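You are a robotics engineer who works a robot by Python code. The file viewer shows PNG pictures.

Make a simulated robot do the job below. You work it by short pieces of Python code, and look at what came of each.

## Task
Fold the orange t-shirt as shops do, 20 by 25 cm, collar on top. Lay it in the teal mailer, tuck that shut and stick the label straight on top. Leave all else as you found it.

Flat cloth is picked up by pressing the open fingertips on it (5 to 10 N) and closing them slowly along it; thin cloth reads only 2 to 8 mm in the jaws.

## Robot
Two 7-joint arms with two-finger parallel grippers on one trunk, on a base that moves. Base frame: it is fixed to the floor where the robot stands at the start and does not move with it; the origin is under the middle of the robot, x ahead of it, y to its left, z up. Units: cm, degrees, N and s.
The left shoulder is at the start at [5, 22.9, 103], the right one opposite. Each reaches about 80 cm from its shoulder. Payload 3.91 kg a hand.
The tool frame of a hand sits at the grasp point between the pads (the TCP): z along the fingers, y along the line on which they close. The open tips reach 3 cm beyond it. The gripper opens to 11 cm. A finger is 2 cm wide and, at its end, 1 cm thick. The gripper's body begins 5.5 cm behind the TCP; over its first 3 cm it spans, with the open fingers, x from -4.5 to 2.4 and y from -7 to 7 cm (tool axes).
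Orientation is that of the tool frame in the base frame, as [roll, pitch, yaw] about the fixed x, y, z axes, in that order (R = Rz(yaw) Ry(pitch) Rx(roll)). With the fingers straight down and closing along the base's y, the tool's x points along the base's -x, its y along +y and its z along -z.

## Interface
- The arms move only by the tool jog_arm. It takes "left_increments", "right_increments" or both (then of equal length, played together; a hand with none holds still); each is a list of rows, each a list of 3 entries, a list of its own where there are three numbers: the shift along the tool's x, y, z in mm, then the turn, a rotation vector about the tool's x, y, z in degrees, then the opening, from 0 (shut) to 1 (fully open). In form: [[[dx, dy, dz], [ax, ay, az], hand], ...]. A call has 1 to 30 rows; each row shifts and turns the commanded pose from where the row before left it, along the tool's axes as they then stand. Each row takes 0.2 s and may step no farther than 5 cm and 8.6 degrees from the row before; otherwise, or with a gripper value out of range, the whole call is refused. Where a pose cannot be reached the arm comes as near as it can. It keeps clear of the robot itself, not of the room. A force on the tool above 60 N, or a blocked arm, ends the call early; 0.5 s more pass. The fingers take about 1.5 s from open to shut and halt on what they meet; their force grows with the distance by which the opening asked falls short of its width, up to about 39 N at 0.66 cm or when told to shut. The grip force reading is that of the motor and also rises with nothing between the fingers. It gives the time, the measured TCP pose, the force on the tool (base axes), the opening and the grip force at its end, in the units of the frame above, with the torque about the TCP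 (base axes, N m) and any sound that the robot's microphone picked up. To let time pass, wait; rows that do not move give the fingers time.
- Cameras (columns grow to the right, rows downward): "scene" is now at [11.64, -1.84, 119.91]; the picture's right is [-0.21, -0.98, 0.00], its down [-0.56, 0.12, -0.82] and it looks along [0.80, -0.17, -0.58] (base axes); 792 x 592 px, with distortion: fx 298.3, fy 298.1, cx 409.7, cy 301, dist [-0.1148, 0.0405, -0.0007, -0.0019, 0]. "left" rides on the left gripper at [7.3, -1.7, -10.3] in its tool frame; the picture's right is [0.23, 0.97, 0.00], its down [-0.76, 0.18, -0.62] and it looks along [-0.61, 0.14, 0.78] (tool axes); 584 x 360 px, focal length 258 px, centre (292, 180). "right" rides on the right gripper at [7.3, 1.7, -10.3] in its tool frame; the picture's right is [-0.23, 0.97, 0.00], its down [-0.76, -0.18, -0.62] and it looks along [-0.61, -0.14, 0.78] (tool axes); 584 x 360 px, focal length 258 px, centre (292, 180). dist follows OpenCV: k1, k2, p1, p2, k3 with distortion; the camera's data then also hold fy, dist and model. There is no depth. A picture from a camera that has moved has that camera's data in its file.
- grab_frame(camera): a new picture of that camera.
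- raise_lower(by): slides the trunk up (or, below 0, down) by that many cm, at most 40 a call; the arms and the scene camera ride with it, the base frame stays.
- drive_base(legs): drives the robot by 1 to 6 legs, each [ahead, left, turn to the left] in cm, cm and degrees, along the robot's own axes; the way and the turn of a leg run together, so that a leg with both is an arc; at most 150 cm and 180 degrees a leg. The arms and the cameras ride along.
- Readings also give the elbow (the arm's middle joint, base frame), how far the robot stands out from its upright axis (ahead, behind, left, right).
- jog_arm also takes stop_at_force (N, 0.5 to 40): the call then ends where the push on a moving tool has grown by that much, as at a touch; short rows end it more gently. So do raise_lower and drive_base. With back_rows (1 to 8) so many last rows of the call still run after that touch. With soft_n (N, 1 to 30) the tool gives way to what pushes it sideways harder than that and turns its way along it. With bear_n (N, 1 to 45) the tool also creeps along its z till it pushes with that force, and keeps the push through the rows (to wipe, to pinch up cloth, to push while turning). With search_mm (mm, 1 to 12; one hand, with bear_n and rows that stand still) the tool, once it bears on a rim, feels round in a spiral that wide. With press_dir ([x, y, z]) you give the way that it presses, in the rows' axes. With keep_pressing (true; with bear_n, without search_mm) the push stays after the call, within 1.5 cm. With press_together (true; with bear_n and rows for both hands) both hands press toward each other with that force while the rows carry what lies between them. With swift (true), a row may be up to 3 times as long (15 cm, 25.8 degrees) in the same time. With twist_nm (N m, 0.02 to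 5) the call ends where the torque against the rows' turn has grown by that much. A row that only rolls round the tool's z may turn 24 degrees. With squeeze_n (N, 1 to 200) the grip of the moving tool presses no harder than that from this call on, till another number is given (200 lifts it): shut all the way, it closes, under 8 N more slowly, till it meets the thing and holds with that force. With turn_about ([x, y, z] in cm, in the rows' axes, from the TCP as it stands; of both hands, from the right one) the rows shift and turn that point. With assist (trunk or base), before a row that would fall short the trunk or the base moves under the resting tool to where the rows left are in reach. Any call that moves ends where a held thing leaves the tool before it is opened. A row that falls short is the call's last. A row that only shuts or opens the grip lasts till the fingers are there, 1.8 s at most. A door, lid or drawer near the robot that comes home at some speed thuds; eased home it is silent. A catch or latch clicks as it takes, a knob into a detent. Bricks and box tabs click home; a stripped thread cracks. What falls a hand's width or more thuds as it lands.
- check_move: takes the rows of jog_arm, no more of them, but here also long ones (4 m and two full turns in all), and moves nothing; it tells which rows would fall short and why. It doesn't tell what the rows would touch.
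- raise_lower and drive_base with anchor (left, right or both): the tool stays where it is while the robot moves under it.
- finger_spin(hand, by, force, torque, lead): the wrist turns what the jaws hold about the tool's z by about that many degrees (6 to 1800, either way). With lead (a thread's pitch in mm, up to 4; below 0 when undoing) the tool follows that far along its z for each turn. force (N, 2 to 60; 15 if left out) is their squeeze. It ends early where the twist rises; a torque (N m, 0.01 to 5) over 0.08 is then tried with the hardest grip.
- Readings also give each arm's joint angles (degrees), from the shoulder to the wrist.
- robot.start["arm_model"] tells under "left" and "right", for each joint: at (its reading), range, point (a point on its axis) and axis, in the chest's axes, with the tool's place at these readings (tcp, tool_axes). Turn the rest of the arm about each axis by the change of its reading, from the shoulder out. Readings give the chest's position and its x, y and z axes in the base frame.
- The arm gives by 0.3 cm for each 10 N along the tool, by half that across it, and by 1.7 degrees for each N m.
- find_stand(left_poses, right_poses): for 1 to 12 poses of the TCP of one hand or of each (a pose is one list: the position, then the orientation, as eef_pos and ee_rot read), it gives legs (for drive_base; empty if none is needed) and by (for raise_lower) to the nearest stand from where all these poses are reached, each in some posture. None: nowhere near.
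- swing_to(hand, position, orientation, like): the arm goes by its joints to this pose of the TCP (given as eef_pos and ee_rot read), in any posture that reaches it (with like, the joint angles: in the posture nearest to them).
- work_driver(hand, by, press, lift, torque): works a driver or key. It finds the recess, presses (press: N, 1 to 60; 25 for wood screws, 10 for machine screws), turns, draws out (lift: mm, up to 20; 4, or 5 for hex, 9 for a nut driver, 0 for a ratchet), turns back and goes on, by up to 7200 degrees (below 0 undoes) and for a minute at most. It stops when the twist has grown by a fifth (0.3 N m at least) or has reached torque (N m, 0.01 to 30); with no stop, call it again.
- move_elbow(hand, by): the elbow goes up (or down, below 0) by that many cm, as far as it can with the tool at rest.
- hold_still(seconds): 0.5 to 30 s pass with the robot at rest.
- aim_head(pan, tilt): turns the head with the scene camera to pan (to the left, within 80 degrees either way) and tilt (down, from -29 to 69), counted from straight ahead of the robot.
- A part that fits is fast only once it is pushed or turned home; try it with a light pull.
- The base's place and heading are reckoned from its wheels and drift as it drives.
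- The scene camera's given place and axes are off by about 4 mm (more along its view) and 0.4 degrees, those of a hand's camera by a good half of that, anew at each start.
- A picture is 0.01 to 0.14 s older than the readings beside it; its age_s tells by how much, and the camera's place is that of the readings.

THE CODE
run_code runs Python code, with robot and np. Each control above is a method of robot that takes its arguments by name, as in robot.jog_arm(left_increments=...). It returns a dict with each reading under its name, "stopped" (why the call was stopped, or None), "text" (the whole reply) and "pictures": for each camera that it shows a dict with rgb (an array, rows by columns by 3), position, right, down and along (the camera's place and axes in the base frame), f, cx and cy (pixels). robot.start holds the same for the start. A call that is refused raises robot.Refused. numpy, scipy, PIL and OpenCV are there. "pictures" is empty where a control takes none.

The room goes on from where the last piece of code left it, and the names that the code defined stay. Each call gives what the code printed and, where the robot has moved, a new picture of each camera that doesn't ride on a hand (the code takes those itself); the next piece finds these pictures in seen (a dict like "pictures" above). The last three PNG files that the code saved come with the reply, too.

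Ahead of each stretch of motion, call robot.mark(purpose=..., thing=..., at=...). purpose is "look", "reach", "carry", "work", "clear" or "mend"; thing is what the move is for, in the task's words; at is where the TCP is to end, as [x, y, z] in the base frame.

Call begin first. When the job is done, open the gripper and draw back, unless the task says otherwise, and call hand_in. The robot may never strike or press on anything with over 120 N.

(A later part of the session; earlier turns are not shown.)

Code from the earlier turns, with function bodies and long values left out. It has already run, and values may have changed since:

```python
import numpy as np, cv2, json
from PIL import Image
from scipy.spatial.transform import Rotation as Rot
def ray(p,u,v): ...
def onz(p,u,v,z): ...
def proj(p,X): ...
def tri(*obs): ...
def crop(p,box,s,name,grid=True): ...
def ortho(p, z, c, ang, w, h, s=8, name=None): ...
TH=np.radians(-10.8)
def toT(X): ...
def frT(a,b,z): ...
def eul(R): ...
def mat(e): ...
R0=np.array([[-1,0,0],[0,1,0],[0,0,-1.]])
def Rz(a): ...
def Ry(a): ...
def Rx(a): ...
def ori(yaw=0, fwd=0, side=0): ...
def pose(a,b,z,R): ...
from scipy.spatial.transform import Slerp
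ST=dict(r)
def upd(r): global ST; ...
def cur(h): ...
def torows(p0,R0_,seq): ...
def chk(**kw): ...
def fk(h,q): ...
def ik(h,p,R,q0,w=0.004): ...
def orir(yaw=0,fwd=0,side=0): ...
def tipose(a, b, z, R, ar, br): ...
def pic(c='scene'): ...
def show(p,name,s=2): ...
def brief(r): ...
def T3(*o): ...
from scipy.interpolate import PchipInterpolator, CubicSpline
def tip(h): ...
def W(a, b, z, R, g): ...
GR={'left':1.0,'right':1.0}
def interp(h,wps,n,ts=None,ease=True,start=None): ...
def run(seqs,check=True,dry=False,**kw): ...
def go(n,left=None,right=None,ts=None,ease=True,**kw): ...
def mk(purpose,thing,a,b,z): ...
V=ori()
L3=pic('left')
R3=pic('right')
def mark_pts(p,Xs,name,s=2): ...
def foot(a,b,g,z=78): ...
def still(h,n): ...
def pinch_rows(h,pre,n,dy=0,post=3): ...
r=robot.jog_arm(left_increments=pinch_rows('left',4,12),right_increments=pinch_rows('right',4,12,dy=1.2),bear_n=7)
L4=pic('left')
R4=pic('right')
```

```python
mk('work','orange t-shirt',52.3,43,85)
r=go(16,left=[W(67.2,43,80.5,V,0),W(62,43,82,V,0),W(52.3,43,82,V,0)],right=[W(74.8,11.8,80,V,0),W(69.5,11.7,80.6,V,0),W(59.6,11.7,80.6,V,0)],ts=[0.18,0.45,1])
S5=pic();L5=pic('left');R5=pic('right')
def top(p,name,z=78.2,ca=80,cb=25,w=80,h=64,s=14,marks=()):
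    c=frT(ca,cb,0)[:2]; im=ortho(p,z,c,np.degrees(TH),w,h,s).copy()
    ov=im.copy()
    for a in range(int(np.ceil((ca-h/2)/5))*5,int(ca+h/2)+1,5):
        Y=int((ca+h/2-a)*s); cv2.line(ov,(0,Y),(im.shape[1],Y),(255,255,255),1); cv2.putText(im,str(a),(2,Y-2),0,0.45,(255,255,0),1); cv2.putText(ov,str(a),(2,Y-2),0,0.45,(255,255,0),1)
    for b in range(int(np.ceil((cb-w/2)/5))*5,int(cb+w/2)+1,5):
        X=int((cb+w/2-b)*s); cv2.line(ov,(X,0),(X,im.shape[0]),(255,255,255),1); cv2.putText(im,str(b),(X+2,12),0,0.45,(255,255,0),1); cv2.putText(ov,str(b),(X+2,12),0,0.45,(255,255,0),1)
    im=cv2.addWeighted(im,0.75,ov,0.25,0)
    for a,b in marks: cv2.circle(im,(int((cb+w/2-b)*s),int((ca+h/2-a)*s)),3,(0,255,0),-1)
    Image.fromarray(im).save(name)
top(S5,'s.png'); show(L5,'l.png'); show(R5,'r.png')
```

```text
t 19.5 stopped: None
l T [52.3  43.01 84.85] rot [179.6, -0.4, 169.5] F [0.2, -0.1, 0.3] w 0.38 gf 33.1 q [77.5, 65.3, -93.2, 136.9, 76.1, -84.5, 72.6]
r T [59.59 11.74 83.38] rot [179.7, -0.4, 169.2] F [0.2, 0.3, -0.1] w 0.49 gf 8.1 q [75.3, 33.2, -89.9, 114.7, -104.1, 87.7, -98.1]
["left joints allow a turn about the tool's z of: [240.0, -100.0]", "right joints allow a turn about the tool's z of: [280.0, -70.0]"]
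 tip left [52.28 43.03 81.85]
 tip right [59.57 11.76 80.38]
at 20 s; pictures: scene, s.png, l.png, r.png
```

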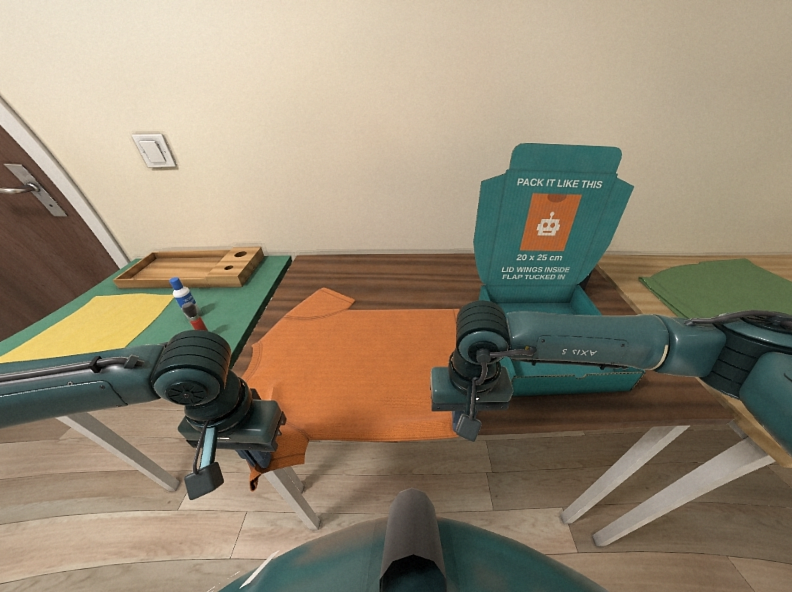

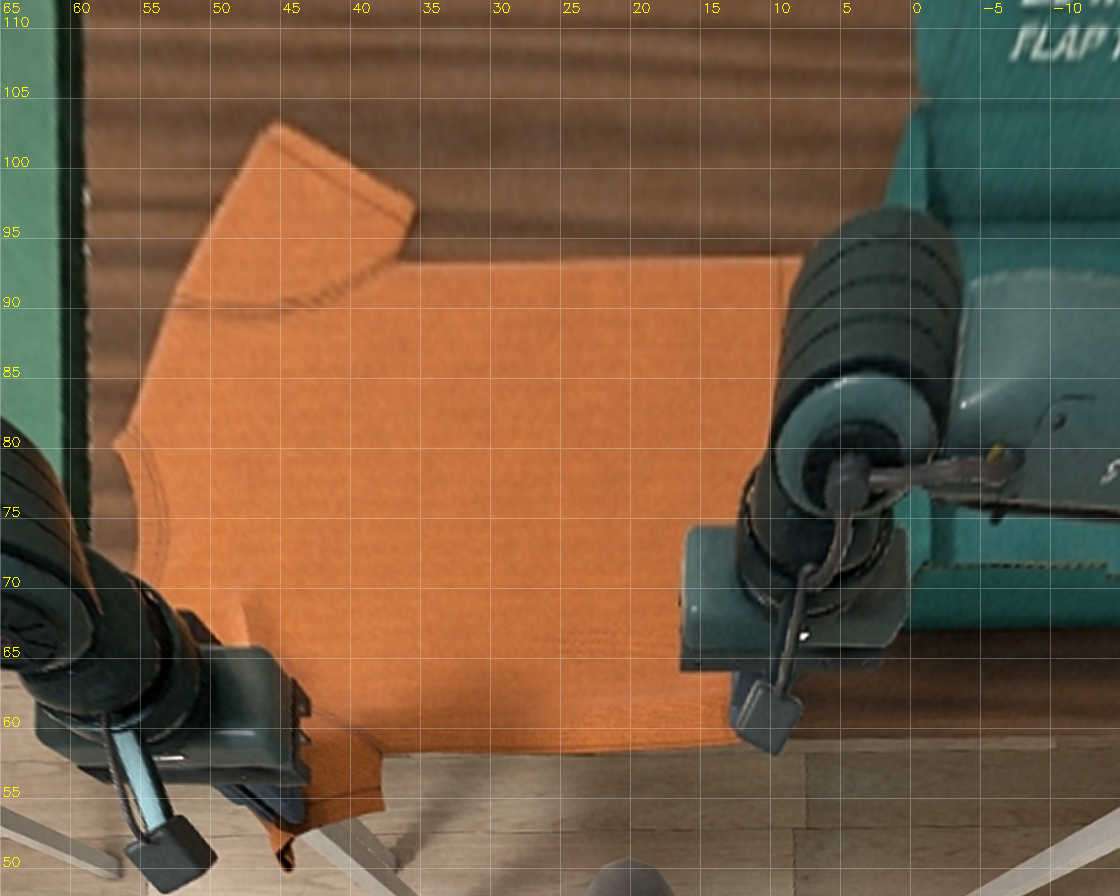

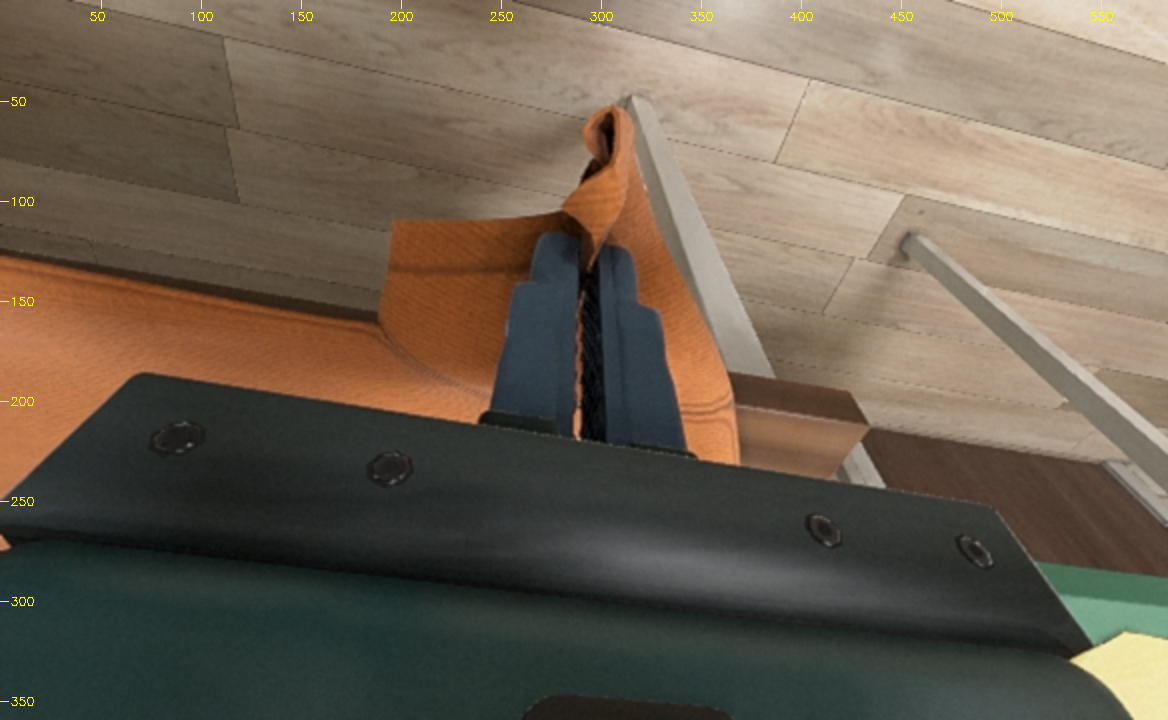

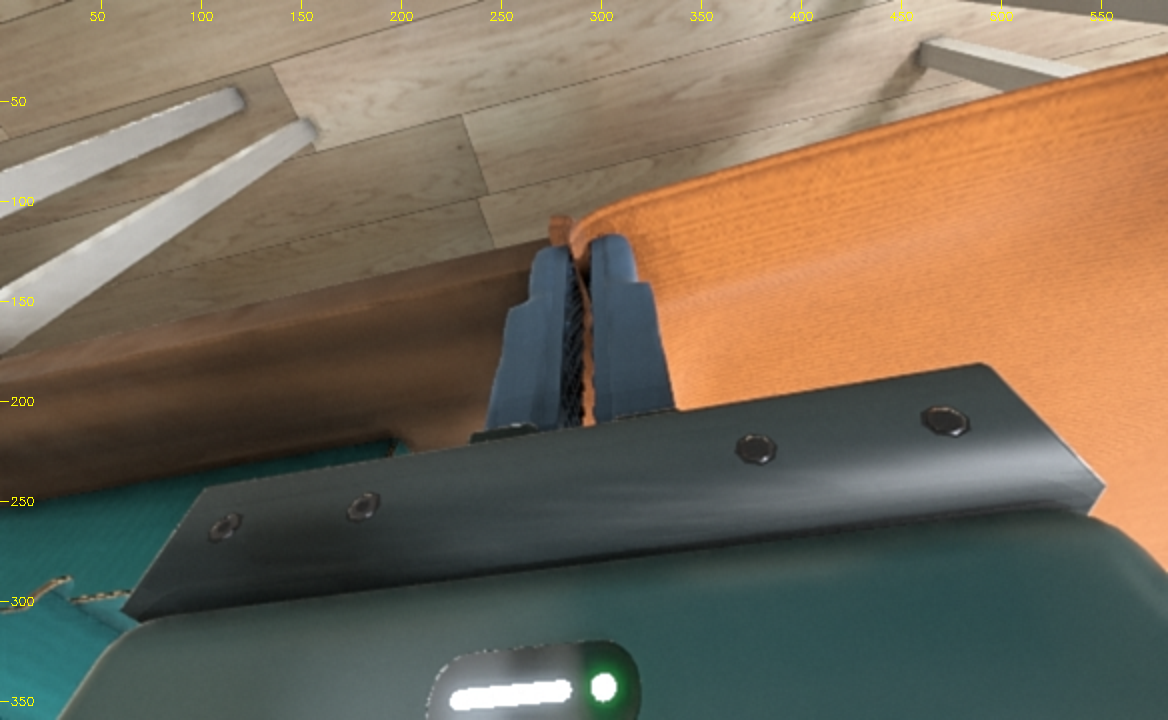

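```python
mk('work','orange t-shirt',77,43,84)
r=go(16,left=[W(58,43,88,ori(0,-4),0),W(65,43,90.5,ori(0,-10),0),W(72,43,86.5,ori(0,-17),0),W(76,43,81.5,ori(0,-22),0)],
       right=[W(62,11.7,82.8,ori(0,-6),0),W(65,11.7,83.8,ori(0,-14),0),W(67.5,11.7,82.6,ori(0,-23),0),W(68.8,11.7,80.7,ori(0,-30),0)],ts=[0.25,0.5,0.75,1])
S6=pic();L6=pic('left');R6=pic('right')
top(S6,'s.png',z=78.5); show(L6,'l.png'); show(R6,'r.png')
```

```text
t 23.3 stopped: None
l T [77.06 42.9  84.19] rot [-180.0, -21.9, 168.9] F [0.3, -0.1, 0.2] w 0.38 gf 33.3 q [80.7, 22.3, -89.2, 46.6, 94.5, -102.1, 24.4]
r T [70.3  11.73 83.23] rot [-179.9, -29.8, 169.0] F [-0.9, 0.4, 1.3] w 0.49 gf 8.3 q [76.1, 13.5, -86.2, 57.7, -80.7, 104.5, -133.8]
["left joints allow a turn about the tool's z of: [190.0, -150.0]", "right joints allow a turn about the tool's z of: [310.0, -30.0]"]
 tip left [75.94 42.9  81.41]
 tip right [68.81 11.73 80.63]
at 23 s; pictures: scene, s.png, l.png, r.png
```

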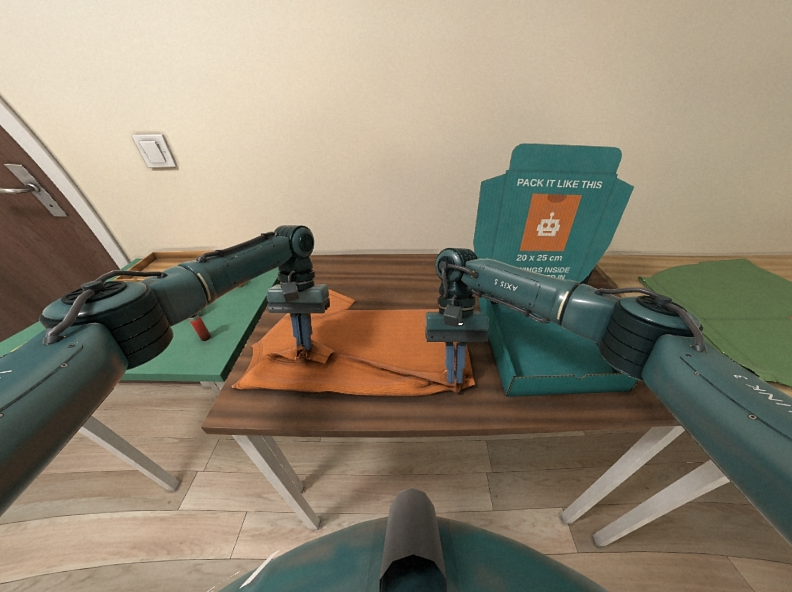

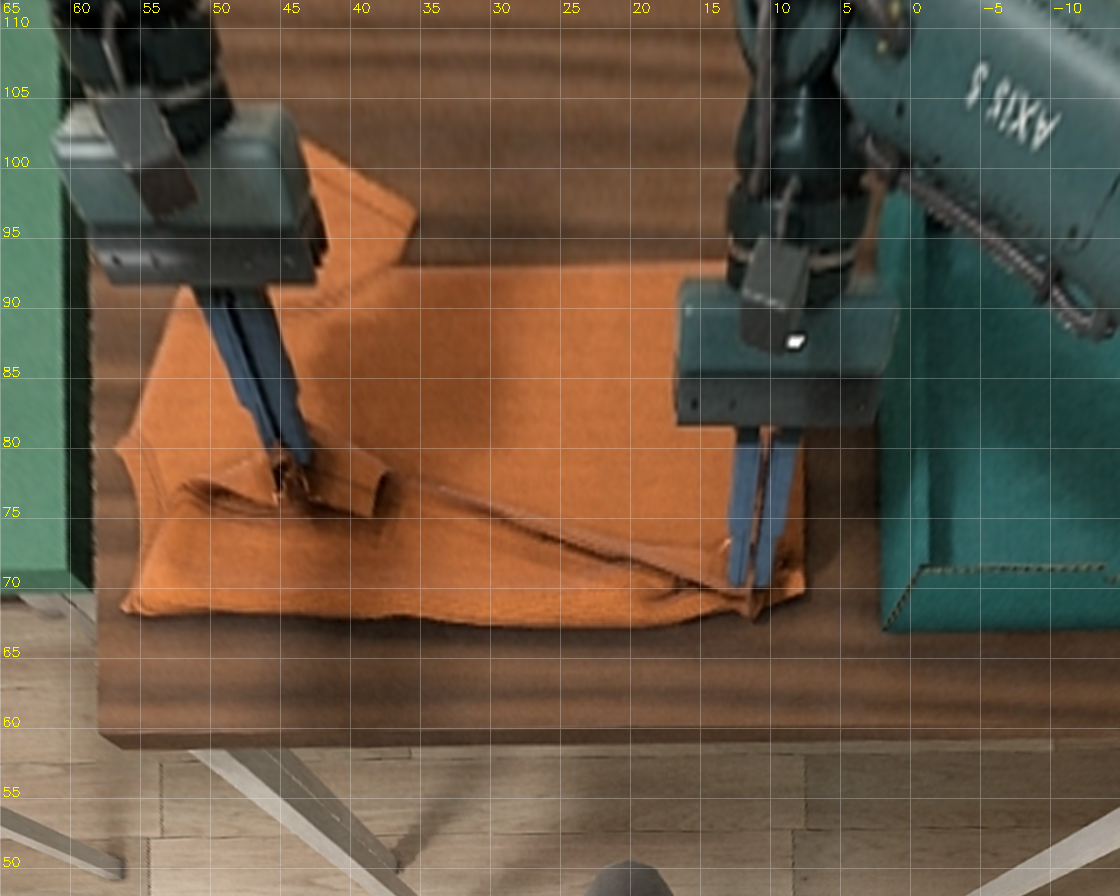

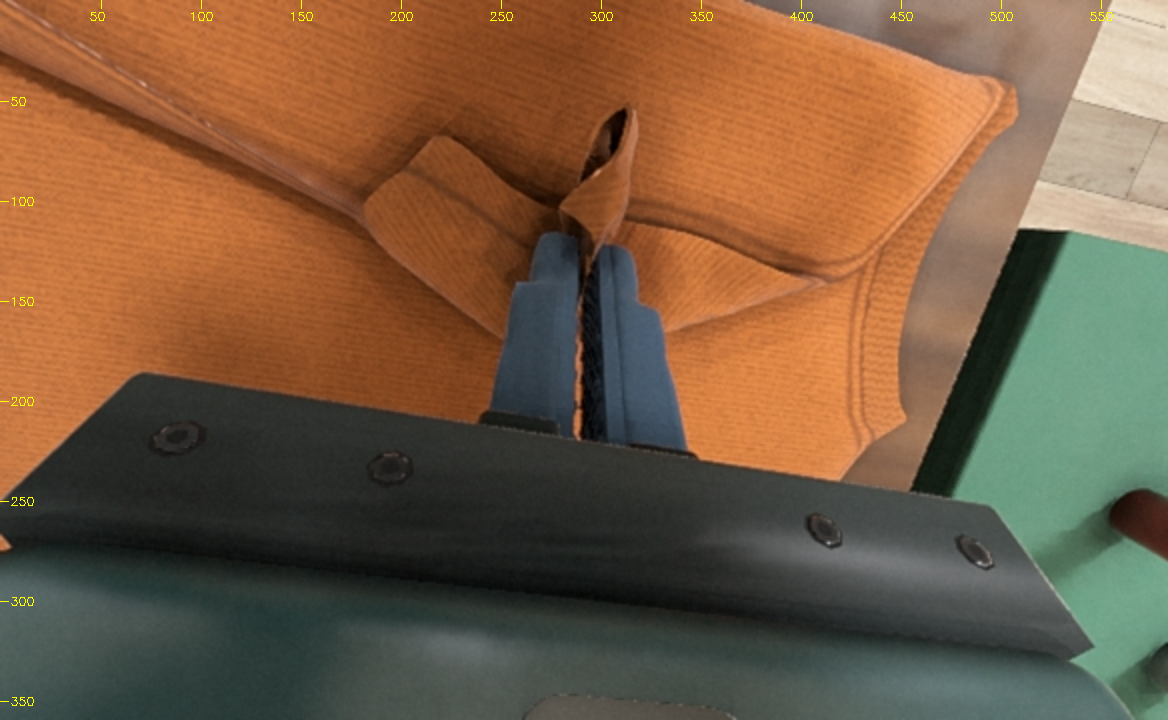

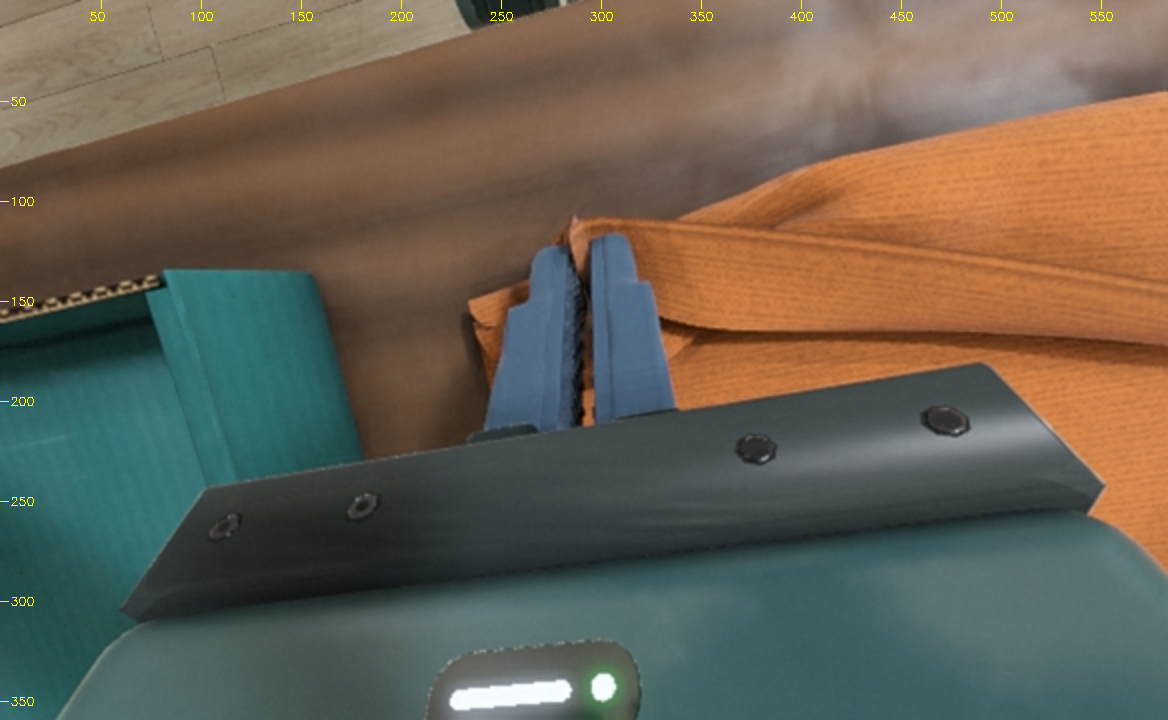

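```python
def Rsw(psi,th,side=0): return Rz(np.degrees(TH))@Rx(side)@Rz(psi)@Ry(th)@R0
def Wap(A,R,l,g=0):
    d=toT(R[:,0]); t=np.array(A)+l*d; return W(t[0],t[1],t[2],R,g)
s1={'left':interp('left',[W(70,43,87,ori(0,-22),0),W(61.8,43,89.3,ori(0,-22),0)],10,ts=[0.5,1]),
    'right':interp('right',[Wap((69,11.7,81),Rsw(0,32),4.5),Wap((64.6,11.7,80.2),Rsw(-15,35),4.5)],10,ts=[0.5,1])}
wr=[Wap((64.7,11.7,80.2),Rsw(-55,38),4.5),Wap((65.1,11.7,80.2),Rsw(-95,38),4.5),Wap((65.7,11.7,79.9),Rsw(-135,28,6),4.5),Wap((66.3,11.7,79.4),Rsw(-175,14,12),4.5)]
wl=[W(63.5,43,88.6,ori(0,-23),0),W(66,43,86.8,ori(0,-25),0),W(68.6,43,84,ori(0,-27),0),W(70.6,43,81.4,ori(0,-28),0)]
s2={'left':interp('left',wl,27,ts=[1,2,3,4],start=s1['left'][-1]),'right':interp('right',wr,27,ts=[1,2,3,4],start=s1['right'][-1])}
print(chk(left=s1['left'][1::2]+s2['left'][2::3],right=s1['right'][1::2]+s2['right'][2::3]))
print([round(max(np.linalg.norm(x[1]) for x in torows(*s1['right'][-1][:2],s2['right'])),1)])
```

```text
every row is in reach
[np.float64(7.6)]
at 23 s; pictures: scene
```

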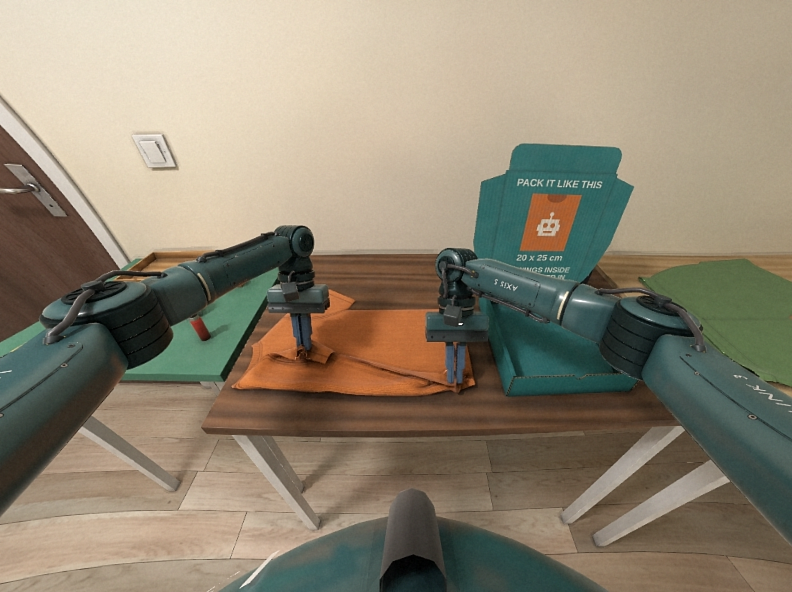

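```python
mk('mend','orange t-shirt',62.9,43,92)
r=run(s1)
S7=pic();L7=pic('left');R7=pic('right')
top(S7,'s.png',z=78.5,ca=78,cb=30,w=64,h=48,s=18); show(L7,'l.png'); show(R7,'r.png')
```

```text
t 25.8 stopped: None
l T [62.97 43.03 92.21] rot [180.0, -22.1, 169.4] F [0.5, 0.2, 0.1] w 0.38 gf 34.0 q [86.1, 47.7, -86.7, 98.5, 104.9, -104.4, 53.1]
r T [62.68 12.17 85.22] rot [-179.9, -35.2, 154.4] F [-2.2, 0.1, 1.3] w 0.49 gf 8.2 q [75.3, 26.4, -86.6, 82.6, -69.3, 96.7, -108.2]
["left joints allow a turn about the tool's z of: [220.0, -120.0]", "right joints allow a turn about the tool's z of: [310.0, -60.0]"]
 tip left [61.84 43.03 89.43]
 tip right [61.01 12.61 82.77]
at 26 s; pictures: scene, s.png, l.png, r.png
```

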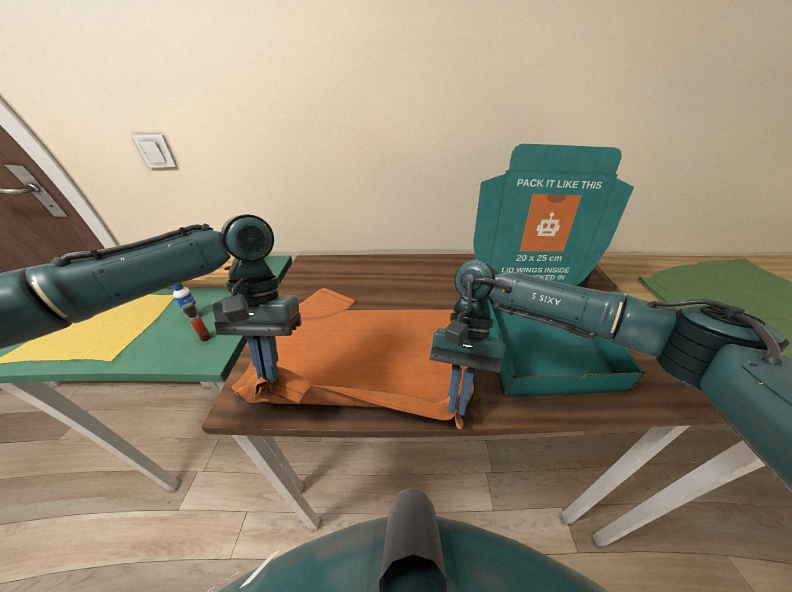

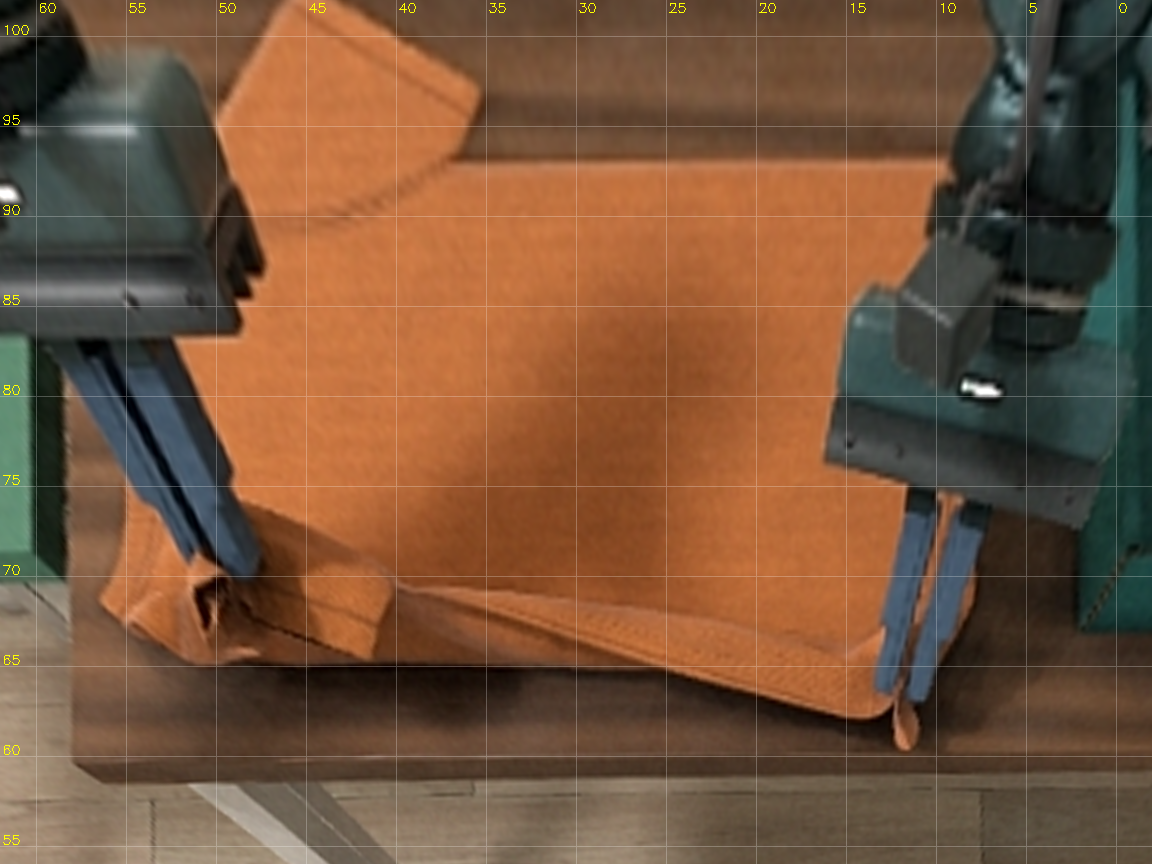

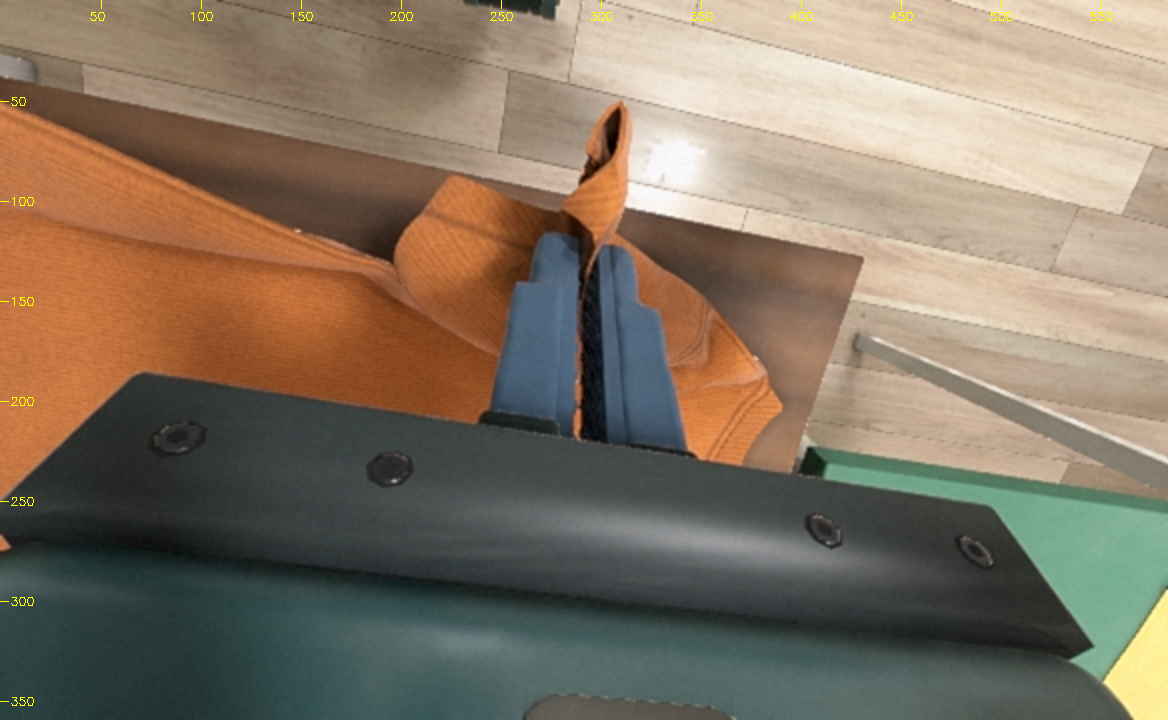

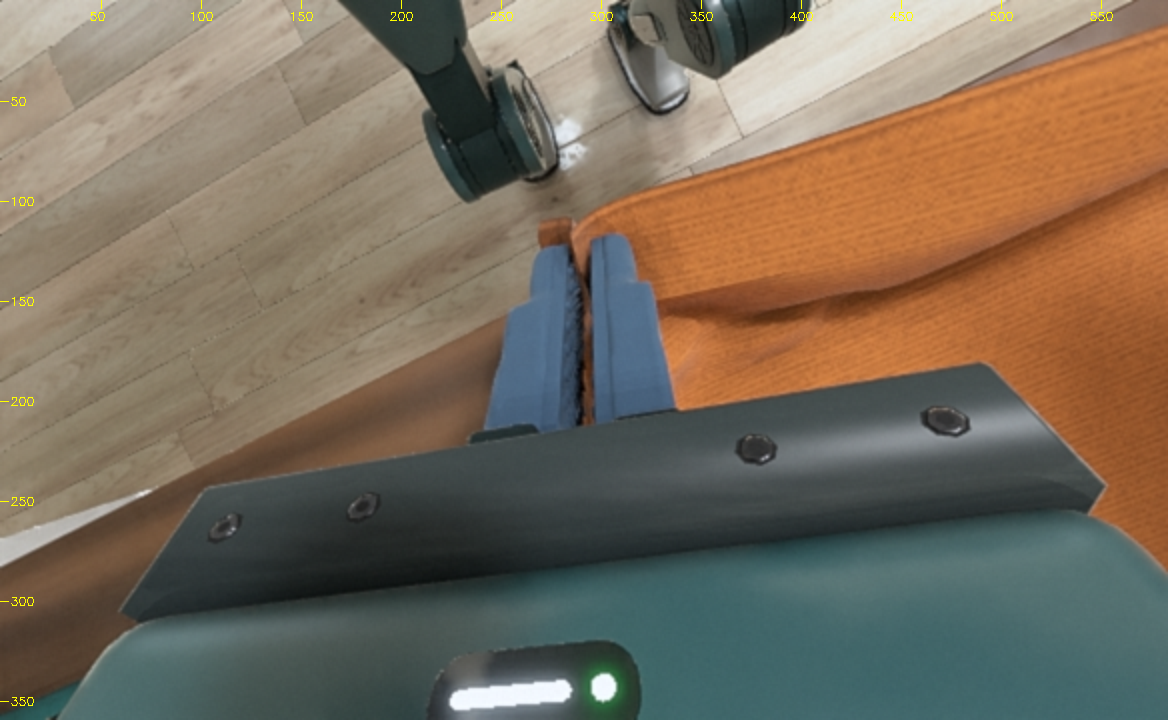

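```python
mk('work','orange t-shirt',72,43,84)
r=run(s2)
S7=pic();L7=pic('left');R7=pic('right')
top(S7,'s.png',z=78.5,ca=78,cb=30,w=64,h=48,s=18); show(L7,'l.png'); show(R7,'r.png')
```

```text
t 31.6 stopped: None
l T [72.04 42.97 84.03] rot [-179.8, -28.0, 169.0] F [0.0, 0.0, 0.3] w 0.38 gf 33.7 q [79.3, 29.4, -89.7, 60.8, 99.1, -104.9, 32.3]
r T [70.   11.13 83.47] rot [-167.4, -14.8, -8.9] F [-2.8, 3.5, -0.9] w 0.46 gf 6.9 q [71.5, 38.1, -84.3, 105.2, -113.7, 70.5, 64.8]
["left joints allow a turn about the tool's z of: [200.0, -140.0]", "right joints allow a turn about the tool's z of: [150.0, -240.0]"]
 tip left [70.64 42.97 81.38]
 tip right [70.73 11.81 80.64]
at 32 s; pictures: scene, s.png, l.png, r.png
```

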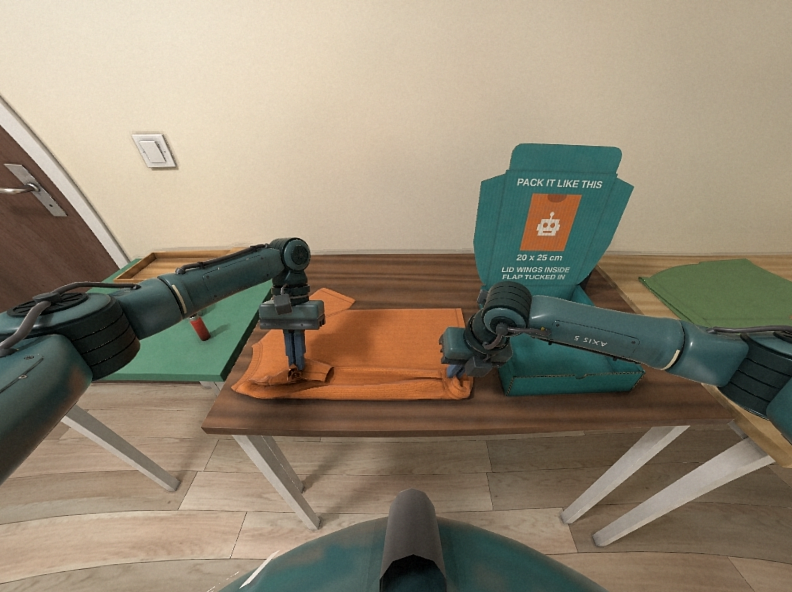

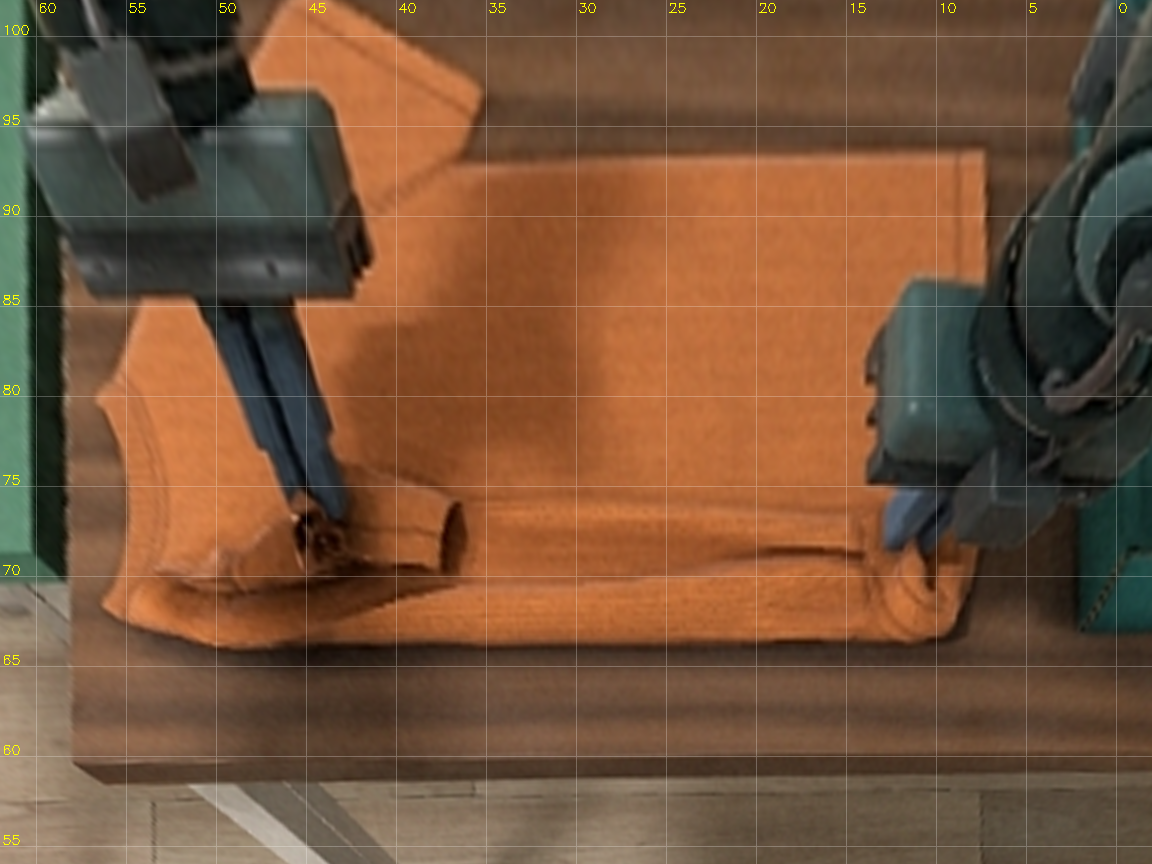

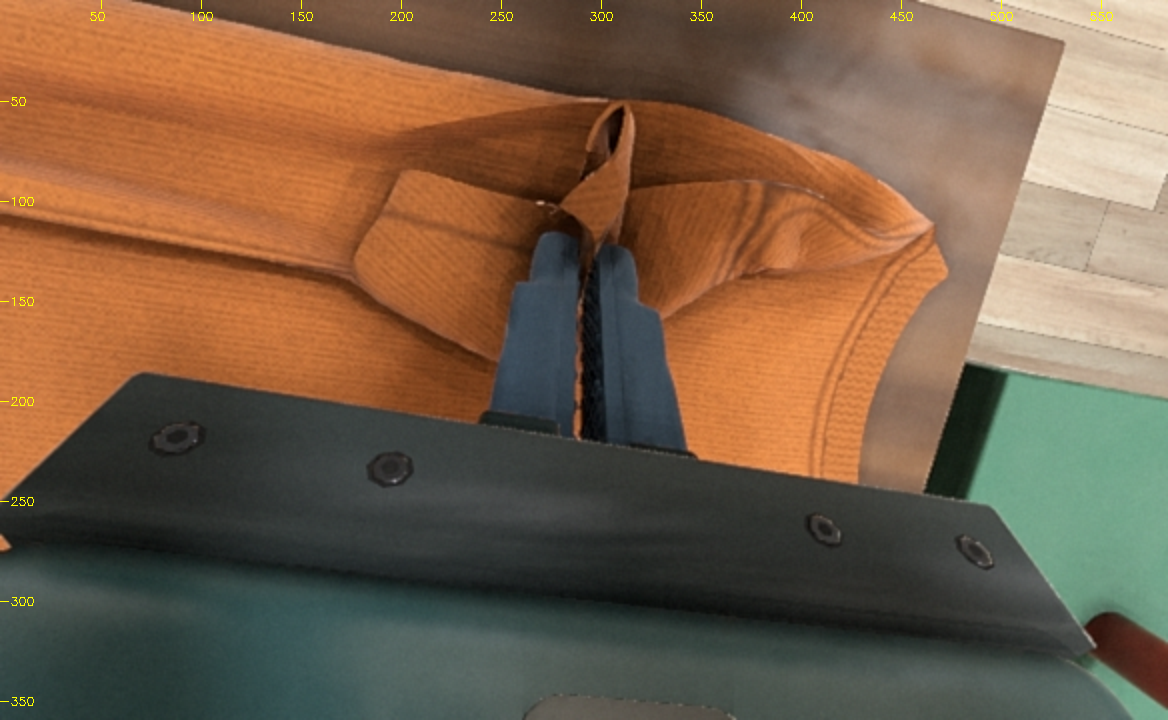

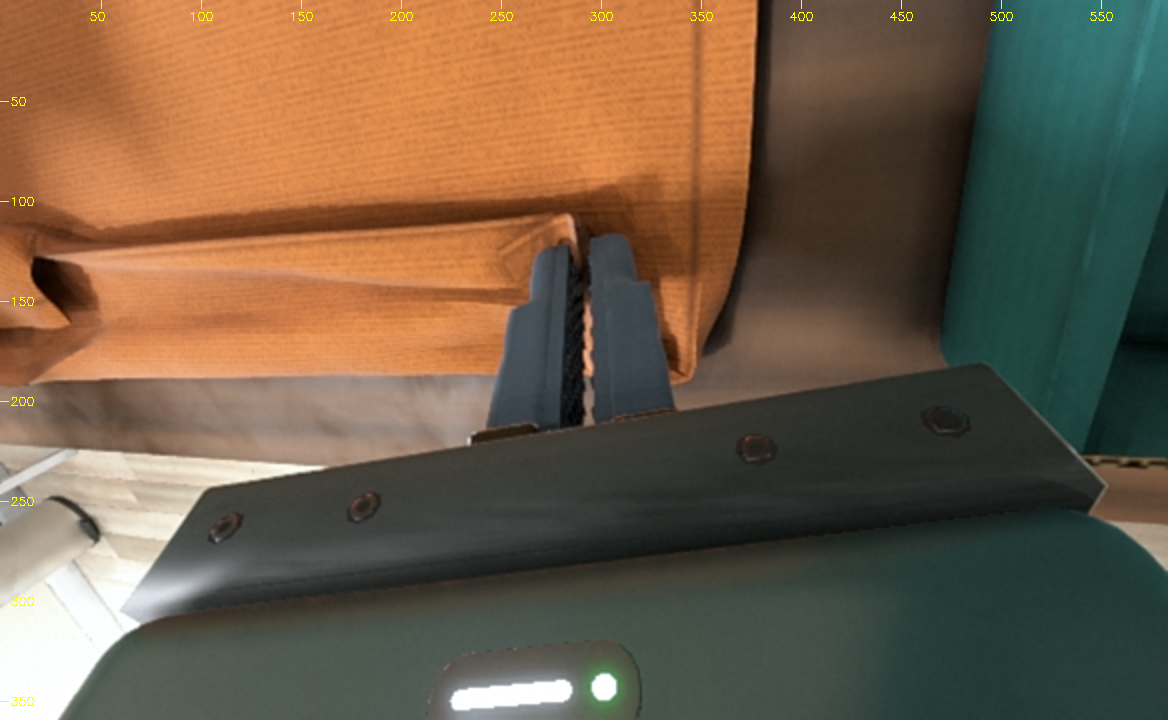

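```python
wl=[Wap((73.8,43,80.3),Rsw(45,34),3.5),Wap((74.2,43.3,80.3),Rsw(90,34),3.5),Wap((74.8,43.5,80.0),Rsw(125,26,-6),3.5),Wap((75.2,43.5,79.6),Rsw(152,16,-12),3.5)]
sq={'left':interp('left',wl,22,ts=[45,90,125,152])}
q=np.array(ST['left_joint angles'])
run(sq,dry=True)
print([toT(w[0]+3*w[1][:,2]) for w in wl])
```

```text
too fast left 4.3348549145501085 8.862509308930298
[array([71.75, 40.95, 82.26]), array([74.2 , 40.4 , 82.26]), array([76.6, 41.1, 81.8]), array([78.17, 42.16, 80.87])]
at 32 s; pictures: none, as the robot has not moved
```

```python
sq={'left':interp('left',wl,24,ts=[45,90,125,152])}
mk('work','orange t-shirt',77.6,42.8,83.7)
r=run(sq)
if r:
    S7=pic();L7=pic('left');R7=pic('right')
    top(S7,'s.png',z=78.5,ca=78,cb=30,w=64,h=48,s=18); show(L7,'l.png'); show(R7,'r.png')
```

```text
t 37.4 stopped: None
l T [77.47 43.07 83.6 ] rot [168.9, -21.2, -35.4] F [-0.3, -0.8, 0.0] w 0.35 gf 31.6 q [112.2, 35.9, -145.7, 86.9, 132.1, -30.1, 173.4]
r T [69.97 11.2  83.46] rot [-167.4, -14.9, -8.7] F [-2.8, 3.5, -1.3] w 0.46 gf 6.7 q [71.6, 38.0, -84.4, 105.3, -113.7, 70.5, 64.7]
["left joints allow a turn about the tool's z of: [360.0, 0.0]"]
 tip left [78.2  42.1  80.86]
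at 37 s; pictures: scene, s.png, l.png, r.png
```

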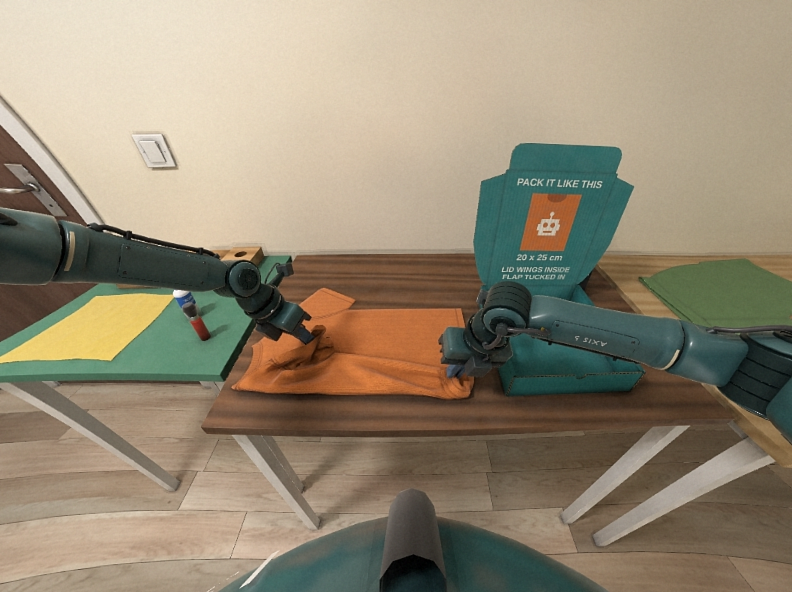

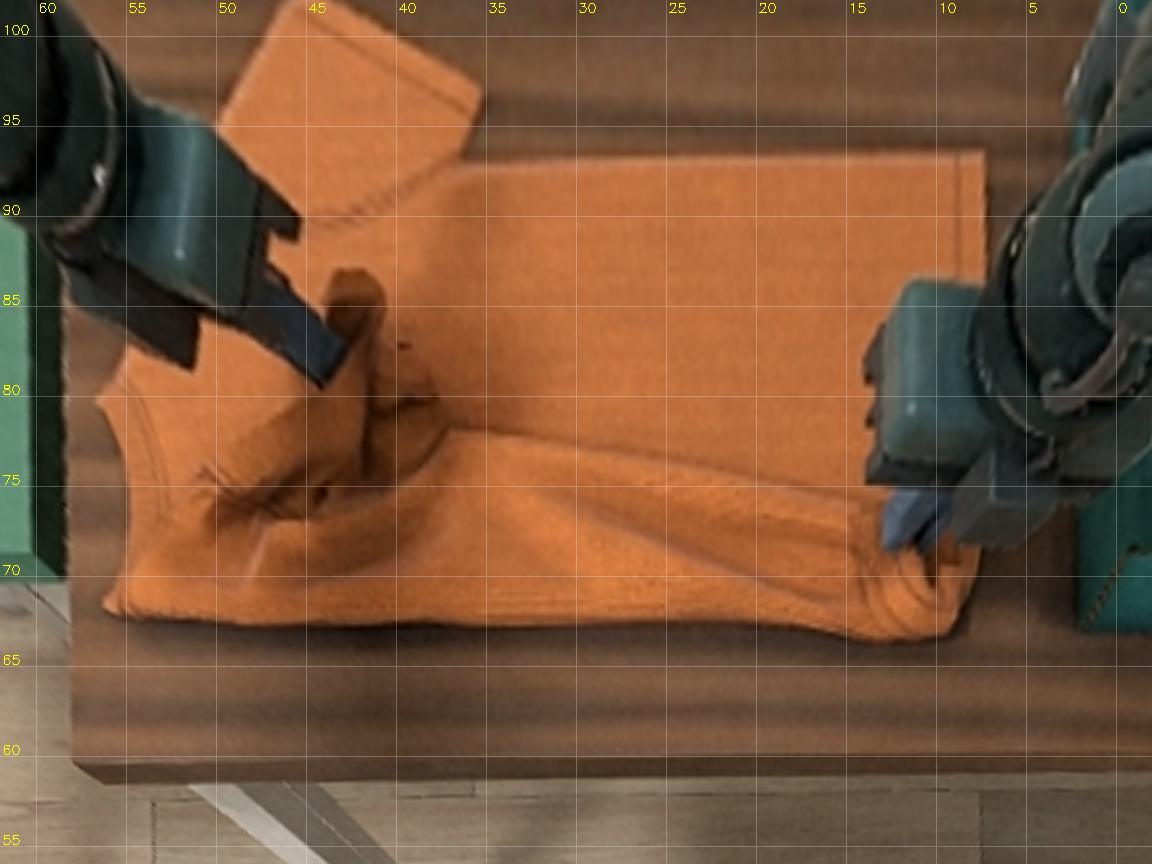

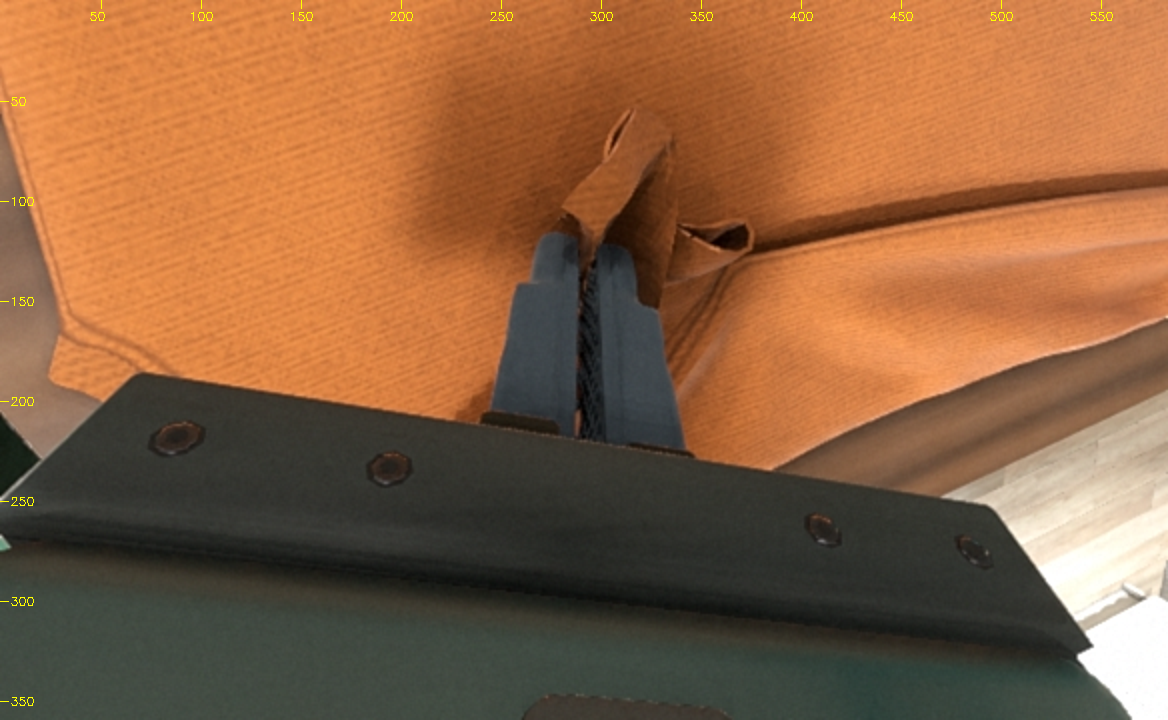

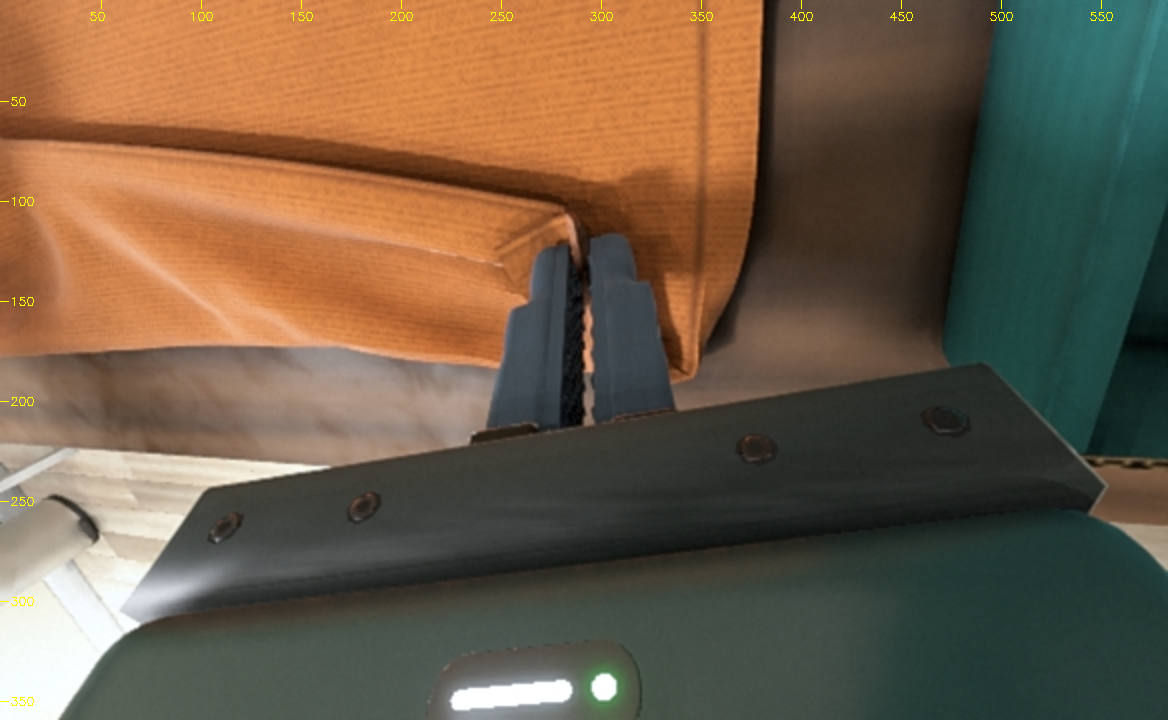

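```python
Rl=cur('left')[1]
Rl=Rsw(148,16,-12)
mk('mend','orange t-shirt',73.5,44,83.6)
r=go(14,left=[W(73,42.8,85.3,Rl,0),W(68,43.3,86.2,Rl,0),W(71.3,43.3,84.2,Rl,0),W(74.2,43.3,80.9,Rl,0)],ts=[0.3,0.55,0.78,1])
if r:
    S7=pic();L7=pic('left');R7=pic('right')
    top(S7,'s.png',z=78.5,ca=78,cb=30,w=64,h=48,s=18); show(L7,'l.png')
```

```text
CHECK: left hand would fall short: row 3, 5, 6, 7 (row 3: joint 3, 7 at its end (1 is at the shoulder); short by 1.7 cm and 1.0 degrees; another posture of the arm reaches the last pose; with assist the robot looks for a place from which the rows are in reach)
at 37 s; pictures: scene
```

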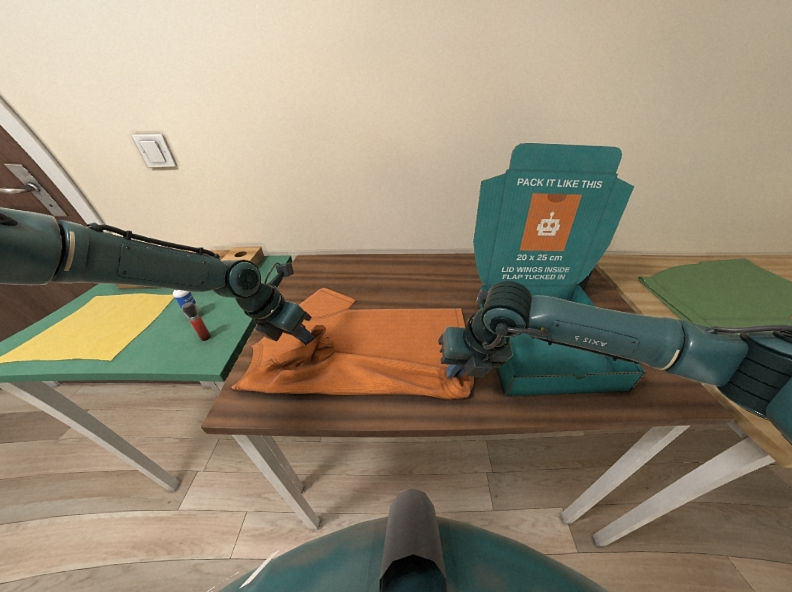

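```python
r=go(14,left=[W(73,42.8,85.3,Rsw(134,20,-8),0),W(68,43.0,86.2,Rsw(124,22,-5),0),W(71.3,43.0,84.2,Rsw(128,20,-6),0),W(74.0,43.0,80.9,Rsw(136,16,-8),0)],ts=[0.3,0.55,0.78,1])
if r:
    S7=pic();L7=pic('left');R7=pic('right')
    top(S7,'s.png',z=78.5,ca=78,cb=30,w=64,h=48,s=18); show(L7,'l.png')
```

```text
t 40.6 stopped: None
l T [73.35 43.99 83.58] rot [174.1, -21.5, -52.9] F [-0.1, -0.7, -0.1] w 0.35 gf 31.5 q [104.5, 49.8, -128.3, 95.8, 107.1, -41.3, 171.5]
r T [69.97 11.22 83.46] rot [-167.7, -14.9, -9.1] F [-2.4, 3.5, -1.3] w 0.46 gf 6.9 q [71.7, 37.8, -84.5, 105.3, -114.0, 70.9, 65.4]
["left joints allow a turn about the tool's z of: [340.0, -10.0]"]
 tip left [73.95 43.03 80.8 ]
at 41 s; pictures: scene, s.png, l.png
```

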